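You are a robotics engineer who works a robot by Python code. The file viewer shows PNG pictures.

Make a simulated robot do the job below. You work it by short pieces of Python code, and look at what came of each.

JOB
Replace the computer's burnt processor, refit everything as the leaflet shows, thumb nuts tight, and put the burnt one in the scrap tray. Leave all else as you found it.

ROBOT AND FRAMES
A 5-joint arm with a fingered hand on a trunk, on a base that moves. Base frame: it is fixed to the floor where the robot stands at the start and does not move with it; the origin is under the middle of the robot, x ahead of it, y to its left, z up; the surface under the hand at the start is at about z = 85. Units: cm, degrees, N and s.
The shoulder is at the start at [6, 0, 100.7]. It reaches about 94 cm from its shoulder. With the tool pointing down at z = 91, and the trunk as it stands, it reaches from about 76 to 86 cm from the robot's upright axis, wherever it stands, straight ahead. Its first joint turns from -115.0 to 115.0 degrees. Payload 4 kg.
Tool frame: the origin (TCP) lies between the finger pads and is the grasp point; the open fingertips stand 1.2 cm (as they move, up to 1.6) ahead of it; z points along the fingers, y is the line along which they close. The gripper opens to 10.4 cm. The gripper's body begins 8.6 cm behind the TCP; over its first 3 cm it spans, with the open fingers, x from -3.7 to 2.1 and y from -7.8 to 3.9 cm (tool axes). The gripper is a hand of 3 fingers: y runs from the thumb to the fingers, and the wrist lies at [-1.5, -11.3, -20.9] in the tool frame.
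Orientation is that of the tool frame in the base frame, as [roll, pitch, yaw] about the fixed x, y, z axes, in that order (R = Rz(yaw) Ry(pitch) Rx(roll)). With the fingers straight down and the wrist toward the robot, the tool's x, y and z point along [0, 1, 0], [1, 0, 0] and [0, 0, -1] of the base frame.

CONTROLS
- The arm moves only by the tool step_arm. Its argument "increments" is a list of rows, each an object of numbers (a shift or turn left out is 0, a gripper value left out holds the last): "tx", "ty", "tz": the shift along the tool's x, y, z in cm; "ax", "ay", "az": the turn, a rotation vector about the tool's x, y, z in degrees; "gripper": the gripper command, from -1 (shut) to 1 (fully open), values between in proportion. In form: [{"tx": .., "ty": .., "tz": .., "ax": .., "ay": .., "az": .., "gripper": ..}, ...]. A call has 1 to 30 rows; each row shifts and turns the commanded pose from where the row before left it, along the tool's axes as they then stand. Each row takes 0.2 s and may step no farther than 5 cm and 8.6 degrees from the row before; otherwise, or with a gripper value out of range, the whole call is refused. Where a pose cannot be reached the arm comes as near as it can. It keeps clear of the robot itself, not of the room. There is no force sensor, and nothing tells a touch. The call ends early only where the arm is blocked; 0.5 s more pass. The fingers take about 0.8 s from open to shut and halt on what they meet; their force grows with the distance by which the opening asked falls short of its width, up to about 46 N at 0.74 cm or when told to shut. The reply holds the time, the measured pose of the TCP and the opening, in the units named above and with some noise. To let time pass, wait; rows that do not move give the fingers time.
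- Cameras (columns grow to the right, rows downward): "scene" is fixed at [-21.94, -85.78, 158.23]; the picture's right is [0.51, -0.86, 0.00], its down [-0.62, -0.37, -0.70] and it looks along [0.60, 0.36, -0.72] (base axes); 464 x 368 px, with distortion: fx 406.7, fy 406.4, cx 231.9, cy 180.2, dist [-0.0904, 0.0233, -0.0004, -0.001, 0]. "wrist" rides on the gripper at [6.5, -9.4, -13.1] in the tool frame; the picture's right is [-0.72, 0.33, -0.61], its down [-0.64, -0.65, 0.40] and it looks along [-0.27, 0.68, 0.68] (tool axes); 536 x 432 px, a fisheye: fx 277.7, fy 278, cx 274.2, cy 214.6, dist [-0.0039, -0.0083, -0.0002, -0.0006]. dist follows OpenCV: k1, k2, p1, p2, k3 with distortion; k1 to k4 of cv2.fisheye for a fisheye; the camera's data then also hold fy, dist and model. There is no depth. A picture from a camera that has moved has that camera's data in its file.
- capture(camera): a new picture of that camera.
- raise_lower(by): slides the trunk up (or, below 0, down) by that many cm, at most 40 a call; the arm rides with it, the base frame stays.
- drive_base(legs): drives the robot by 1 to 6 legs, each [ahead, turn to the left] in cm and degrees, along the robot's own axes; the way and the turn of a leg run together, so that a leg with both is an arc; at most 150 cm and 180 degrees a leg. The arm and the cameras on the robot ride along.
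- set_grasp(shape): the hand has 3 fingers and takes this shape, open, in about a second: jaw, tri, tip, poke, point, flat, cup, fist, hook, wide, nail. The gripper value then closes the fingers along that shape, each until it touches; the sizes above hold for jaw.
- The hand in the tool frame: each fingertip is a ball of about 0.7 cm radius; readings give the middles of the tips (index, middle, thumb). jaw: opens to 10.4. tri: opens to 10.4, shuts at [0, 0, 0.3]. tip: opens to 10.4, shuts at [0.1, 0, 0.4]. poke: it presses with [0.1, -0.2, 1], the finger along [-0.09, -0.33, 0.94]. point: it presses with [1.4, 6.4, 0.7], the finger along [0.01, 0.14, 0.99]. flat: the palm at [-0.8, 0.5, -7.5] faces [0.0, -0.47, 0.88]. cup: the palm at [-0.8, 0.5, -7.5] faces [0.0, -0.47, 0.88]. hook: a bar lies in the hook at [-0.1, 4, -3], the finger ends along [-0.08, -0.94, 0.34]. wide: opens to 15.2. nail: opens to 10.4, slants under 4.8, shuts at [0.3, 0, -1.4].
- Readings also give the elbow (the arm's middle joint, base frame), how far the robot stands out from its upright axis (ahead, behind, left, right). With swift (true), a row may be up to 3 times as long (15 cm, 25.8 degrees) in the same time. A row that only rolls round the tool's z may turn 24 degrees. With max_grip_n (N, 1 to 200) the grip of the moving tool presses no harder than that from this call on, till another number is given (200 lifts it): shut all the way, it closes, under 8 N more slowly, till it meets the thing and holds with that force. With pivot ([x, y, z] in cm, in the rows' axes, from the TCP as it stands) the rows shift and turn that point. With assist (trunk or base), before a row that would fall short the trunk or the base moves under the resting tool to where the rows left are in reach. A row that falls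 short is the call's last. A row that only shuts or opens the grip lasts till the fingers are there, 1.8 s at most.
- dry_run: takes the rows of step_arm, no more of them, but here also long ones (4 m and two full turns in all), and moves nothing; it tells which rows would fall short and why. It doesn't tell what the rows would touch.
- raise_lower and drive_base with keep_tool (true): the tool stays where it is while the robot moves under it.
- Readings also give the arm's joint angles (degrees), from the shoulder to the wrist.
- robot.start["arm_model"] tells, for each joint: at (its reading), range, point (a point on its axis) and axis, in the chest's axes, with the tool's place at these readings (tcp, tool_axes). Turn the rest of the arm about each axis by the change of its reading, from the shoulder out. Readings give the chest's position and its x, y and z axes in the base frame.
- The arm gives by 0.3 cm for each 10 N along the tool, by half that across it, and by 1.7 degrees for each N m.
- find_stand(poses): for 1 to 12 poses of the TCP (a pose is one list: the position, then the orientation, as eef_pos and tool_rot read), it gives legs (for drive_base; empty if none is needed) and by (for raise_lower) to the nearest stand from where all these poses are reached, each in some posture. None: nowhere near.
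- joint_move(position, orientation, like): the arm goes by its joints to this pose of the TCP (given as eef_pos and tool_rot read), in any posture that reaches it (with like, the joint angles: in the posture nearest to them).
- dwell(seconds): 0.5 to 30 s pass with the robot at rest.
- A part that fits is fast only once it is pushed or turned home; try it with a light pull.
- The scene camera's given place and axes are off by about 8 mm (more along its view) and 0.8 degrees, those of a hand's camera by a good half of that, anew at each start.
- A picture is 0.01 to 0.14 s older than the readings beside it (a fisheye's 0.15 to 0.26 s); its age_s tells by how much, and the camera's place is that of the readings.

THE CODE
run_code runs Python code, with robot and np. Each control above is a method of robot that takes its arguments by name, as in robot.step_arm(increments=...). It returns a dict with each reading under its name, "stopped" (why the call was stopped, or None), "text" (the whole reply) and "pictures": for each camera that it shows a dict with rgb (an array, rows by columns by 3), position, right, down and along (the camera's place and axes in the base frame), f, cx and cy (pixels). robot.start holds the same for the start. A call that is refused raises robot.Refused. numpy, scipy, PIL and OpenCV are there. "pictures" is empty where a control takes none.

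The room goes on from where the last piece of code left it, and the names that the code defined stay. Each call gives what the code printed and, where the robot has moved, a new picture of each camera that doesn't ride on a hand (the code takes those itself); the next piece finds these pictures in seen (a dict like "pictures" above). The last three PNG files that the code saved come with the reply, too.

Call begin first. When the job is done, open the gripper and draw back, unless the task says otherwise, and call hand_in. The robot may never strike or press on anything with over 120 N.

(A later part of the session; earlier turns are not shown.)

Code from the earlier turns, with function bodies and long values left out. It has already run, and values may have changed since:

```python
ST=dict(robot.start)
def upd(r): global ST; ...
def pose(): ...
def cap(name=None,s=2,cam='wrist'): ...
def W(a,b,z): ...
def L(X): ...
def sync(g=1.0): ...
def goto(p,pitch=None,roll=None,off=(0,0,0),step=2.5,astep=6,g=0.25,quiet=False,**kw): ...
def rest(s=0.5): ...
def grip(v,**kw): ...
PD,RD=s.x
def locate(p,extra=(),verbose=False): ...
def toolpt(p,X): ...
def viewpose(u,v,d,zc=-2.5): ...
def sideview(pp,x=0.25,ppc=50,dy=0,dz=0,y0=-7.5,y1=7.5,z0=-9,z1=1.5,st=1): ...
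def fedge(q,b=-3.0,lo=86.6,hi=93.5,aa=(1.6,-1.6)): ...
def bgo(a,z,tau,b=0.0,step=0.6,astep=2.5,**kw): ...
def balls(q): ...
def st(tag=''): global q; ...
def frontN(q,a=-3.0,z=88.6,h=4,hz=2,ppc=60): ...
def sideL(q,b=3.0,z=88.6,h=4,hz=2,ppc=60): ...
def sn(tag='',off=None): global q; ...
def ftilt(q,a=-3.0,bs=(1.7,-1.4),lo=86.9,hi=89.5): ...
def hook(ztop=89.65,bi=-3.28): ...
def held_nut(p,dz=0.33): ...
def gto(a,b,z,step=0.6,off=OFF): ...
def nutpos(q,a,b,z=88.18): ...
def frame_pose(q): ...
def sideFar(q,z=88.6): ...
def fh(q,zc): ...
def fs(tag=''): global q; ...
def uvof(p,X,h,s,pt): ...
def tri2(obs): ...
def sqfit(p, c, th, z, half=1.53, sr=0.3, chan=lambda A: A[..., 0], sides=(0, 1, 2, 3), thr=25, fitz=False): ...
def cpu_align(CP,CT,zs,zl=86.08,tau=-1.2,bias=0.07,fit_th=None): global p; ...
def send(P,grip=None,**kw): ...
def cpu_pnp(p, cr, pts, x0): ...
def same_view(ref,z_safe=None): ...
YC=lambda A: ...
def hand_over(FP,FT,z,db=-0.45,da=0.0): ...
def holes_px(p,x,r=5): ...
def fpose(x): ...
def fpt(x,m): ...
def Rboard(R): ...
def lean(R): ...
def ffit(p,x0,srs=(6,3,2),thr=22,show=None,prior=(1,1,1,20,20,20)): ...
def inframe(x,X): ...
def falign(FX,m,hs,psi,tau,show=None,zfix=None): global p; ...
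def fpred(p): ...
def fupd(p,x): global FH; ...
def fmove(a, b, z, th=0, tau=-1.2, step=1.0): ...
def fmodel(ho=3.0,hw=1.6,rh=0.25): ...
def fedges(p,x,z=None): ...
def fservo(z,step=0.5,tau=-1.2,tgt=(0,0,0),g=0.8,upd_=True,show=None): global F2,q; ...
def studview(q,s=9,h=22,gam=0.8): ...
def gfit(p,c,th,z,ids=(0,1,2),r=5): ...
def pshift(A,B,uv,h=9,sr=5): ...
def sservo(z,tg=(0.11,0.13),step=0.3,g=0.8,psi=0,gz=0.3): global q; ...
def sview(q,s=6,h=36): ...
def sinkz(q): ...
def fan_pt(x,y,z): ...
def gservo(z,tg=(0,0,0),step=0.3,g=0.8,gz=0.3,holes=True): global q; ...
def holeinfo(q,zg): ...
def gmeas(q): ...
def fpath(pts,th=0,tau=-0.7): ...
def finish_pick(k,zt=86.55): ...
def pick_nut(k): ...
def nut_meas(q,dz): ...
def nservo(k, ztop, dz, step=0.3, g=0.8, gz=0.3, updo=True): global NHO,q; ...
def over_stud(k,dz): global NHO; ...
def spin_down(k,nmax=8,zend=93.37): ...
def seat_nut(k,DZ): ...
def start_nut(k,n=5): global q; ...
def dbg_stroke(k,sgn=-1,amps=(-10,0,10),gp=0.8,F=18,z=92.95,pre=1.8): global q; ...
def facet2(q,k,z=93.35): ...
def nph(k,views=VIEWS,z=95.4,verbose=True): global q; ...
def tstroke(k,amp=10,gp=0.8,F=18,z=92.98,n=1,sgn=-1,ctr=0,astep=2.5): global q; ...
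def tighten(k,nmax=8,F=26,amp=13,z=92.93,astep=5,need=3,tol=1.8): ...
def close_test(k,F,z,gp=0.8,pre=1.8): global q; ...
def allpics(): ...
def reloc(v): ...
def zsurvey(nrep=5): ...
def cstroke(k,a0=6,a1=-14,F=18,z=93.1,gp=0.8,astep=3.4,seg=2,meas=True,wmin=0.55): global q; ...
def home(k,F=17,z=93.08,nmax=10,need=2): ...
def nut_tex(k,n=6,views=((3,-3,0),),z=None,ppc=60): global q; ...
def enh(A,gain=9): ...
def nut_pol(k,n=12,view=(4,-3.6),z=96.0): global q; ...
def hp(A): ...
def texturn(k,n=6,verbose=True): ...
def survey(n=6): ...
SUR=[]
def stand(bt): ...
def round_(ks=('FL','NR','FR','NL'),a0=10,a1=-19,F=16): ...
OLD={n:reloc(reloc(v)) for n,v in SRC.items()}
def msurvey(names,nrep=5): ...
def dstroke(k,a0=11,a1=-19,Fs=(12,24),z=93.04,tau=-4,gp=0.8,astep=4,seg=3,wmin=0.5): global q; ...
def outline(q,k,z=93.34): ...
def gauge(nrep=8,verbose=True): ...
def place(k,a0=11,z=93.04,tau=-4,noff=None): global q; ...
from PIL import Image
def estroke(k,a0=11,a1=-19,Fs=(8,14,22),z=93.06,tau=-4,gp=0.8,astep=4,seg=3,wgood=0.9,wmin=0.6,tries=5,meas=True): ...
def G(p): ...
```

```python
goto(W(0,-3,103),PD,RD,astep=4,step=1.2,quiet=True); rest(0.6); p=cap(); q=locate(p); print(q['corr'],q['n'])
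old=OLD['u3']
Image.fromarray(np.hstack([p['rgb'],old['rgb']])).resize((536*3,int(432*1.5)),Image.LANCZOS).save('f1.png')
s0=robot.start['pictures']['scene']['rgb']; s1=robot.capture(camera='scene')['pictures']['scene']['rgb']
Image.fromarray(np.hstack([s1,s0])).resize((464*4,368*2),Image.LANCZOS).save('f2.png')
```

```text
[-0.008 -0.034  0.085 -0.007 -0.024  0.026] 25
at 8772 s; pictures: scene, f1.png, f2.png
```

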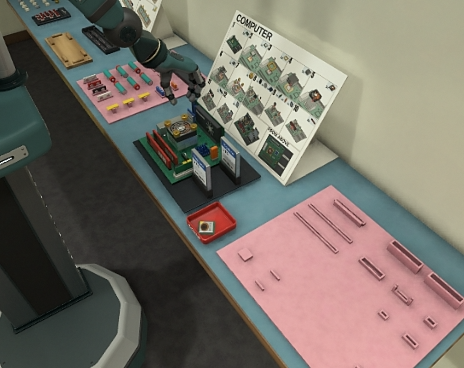

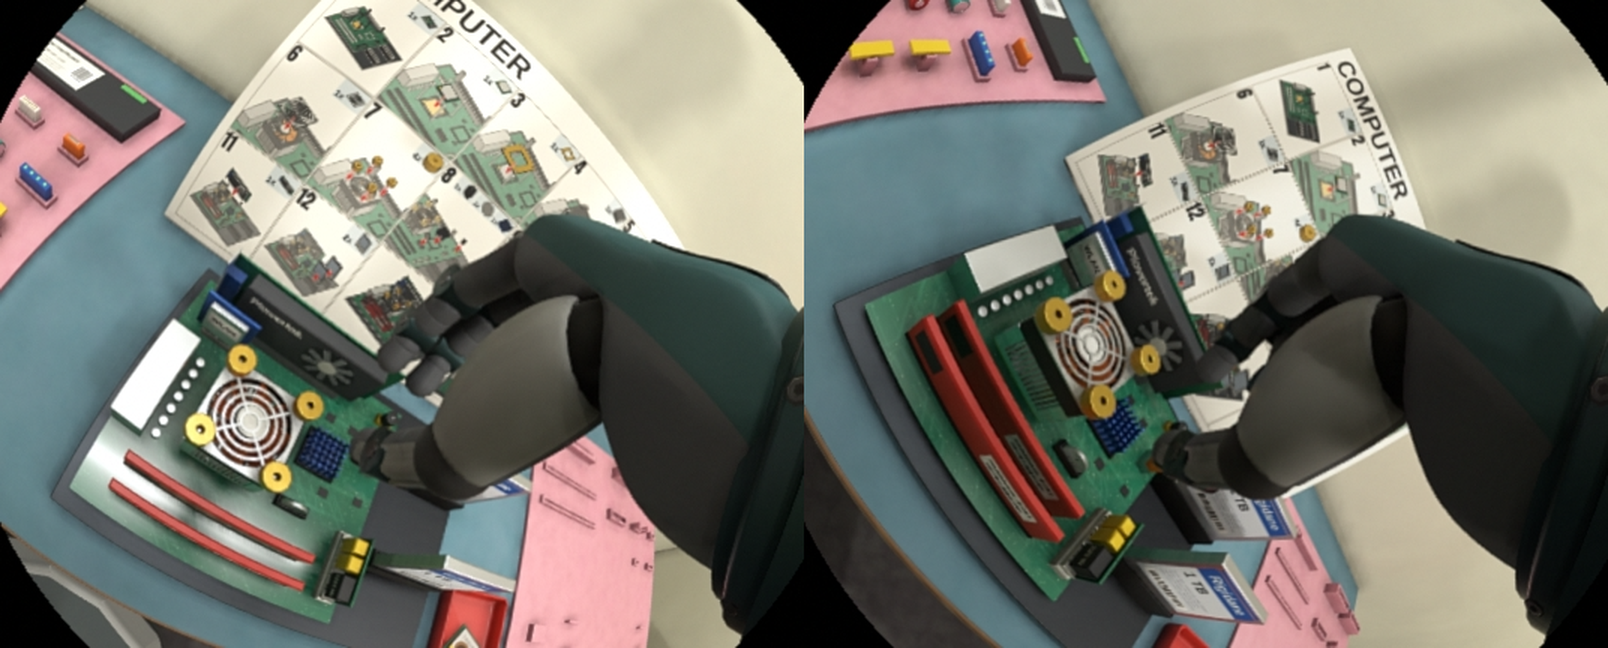

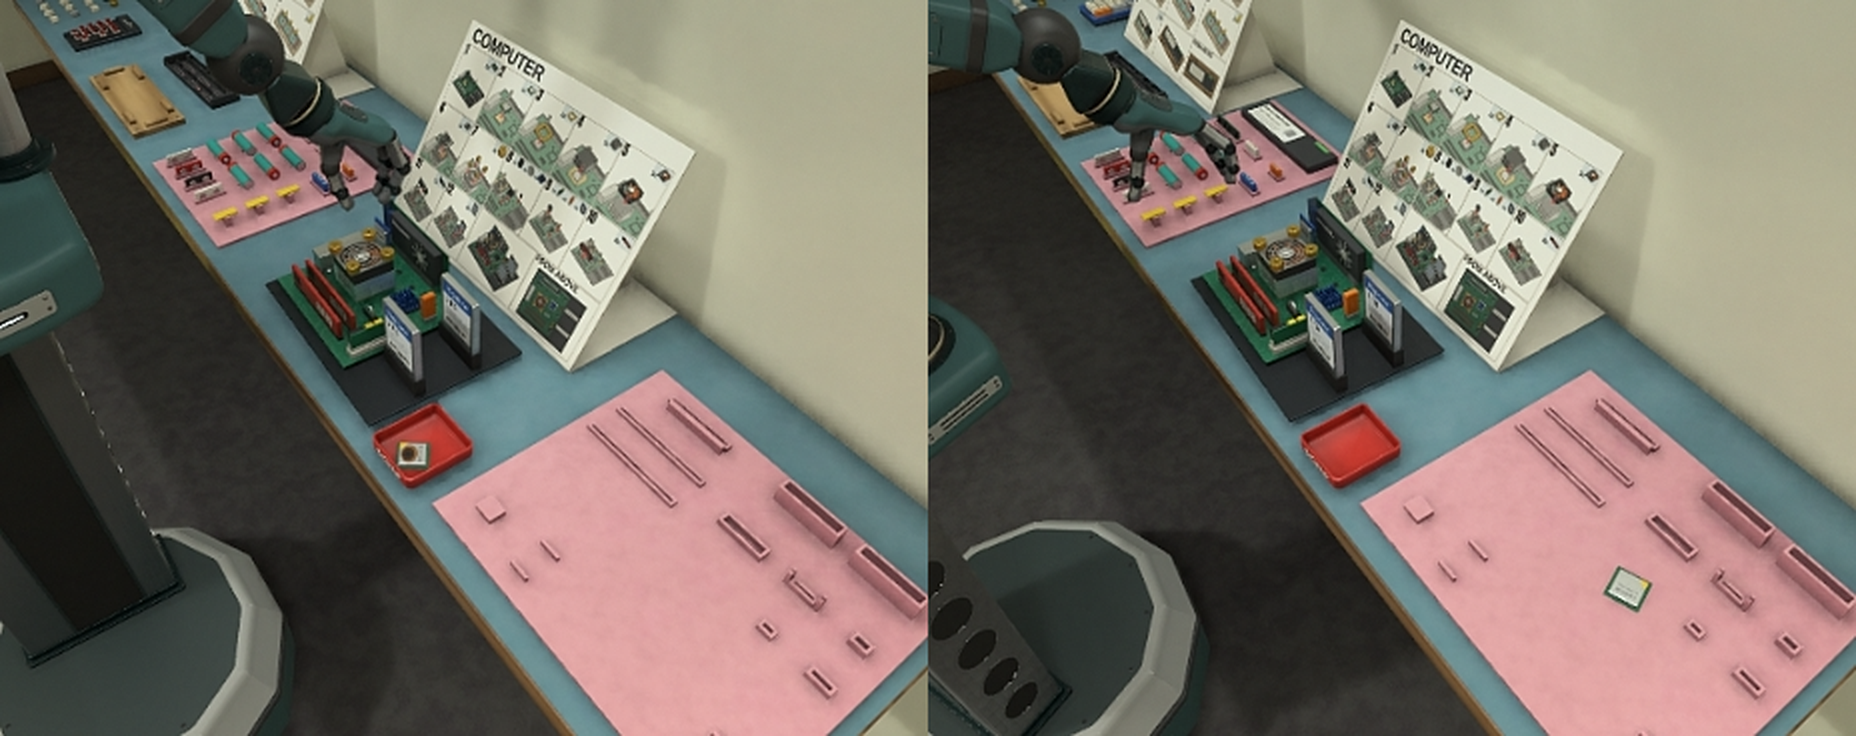

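```python
goto(W(-6,-3,108),PD,RD,astep=4,step=1.2,quiet=True); grip(1,max_grip_n=20); rest(0.6)
acc=np.mean([robot.capture(camera='scene')['pictures']['scene']['rgb'].astype(float) for i in range(4)],0).astype(np.uint8)
cr=lambda im: np.array(Image.fromarray(im[95:215,125:265]).resize((840,720),Image.BICUBIC))
Image.fromarray(np.hstack([cr(acc),cr(s0)])).save('f2.png')
print(ST['finger_gap'],L(pose()[0]))
```

```text
9.61 [ -5.994  -2.952 107.99 ]
at 8780 s; pictures: scene, f2.png
```

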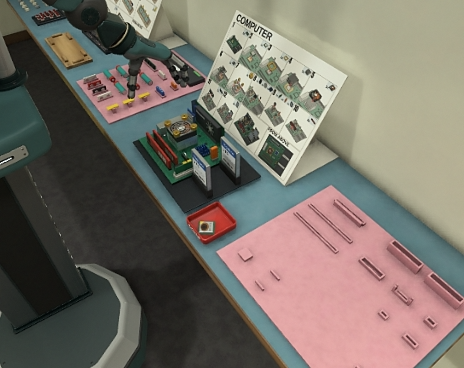

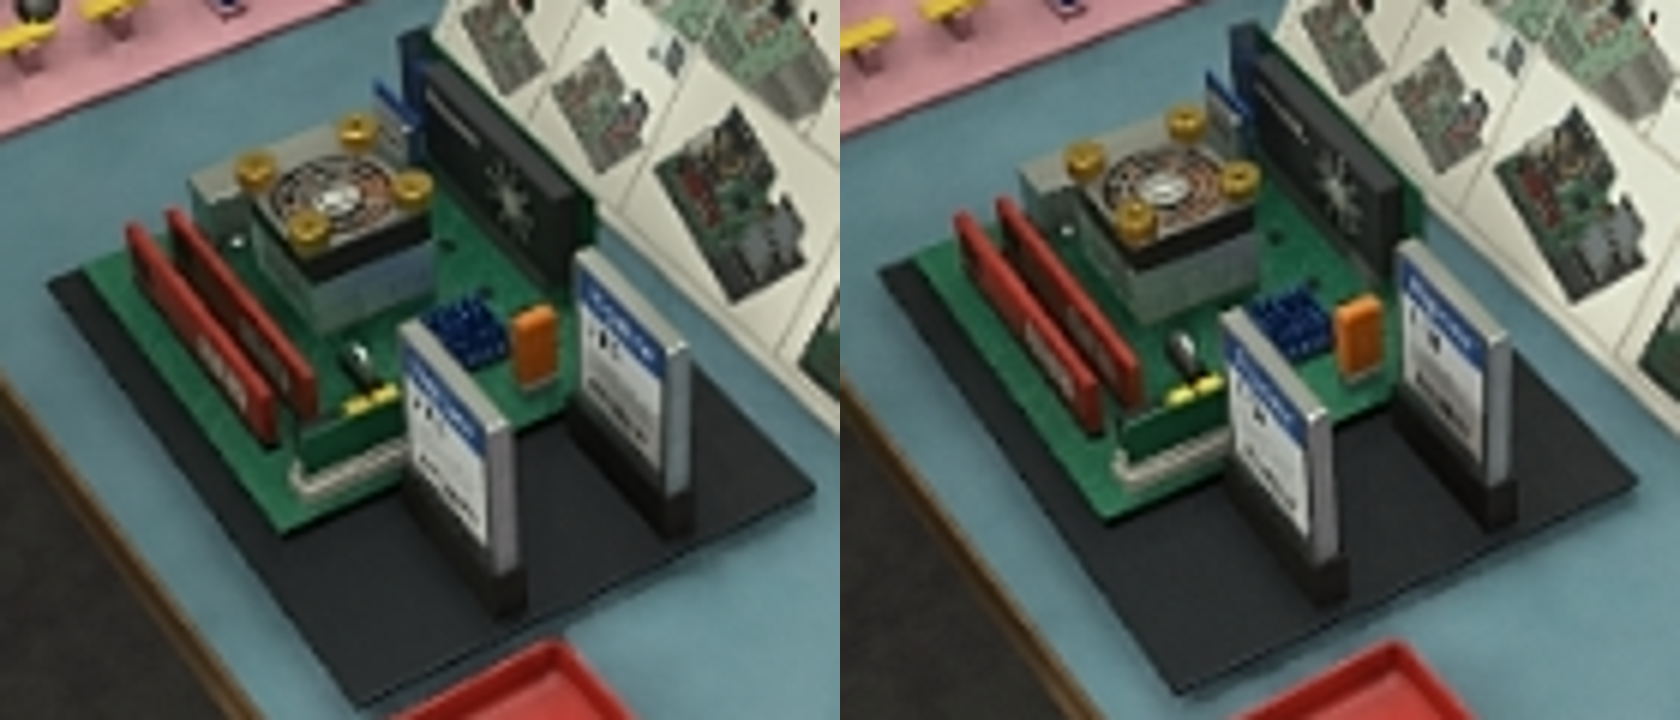

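```python
r=upd(robot.raise_lower(by=12)); sync(); print(r['stopped'],L(pose()[0]))
try:
    X=L(pose()[0]); goto(W(X[0]-10,X[1],X[2]),PD,RD,astep=4,step=1.5)
except Exception as e: print('exc',e)
rest(1.0); print(L(pose()[0]),ST['finger_gap'])
```

```text
None [ -5.922  -3.007 119.9  ]
exc unreachable [-81.111  -3.389 150.104  -3.715  -0.001]
[ -5.913  -3.002 119.95 ] 9.61
at 8786 s; pictures: scene
```

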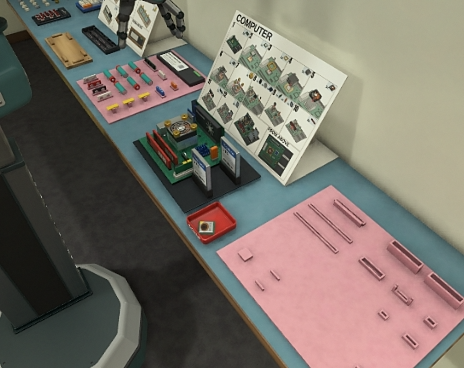

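Request:
hand_in()

```text
Handed in.
```

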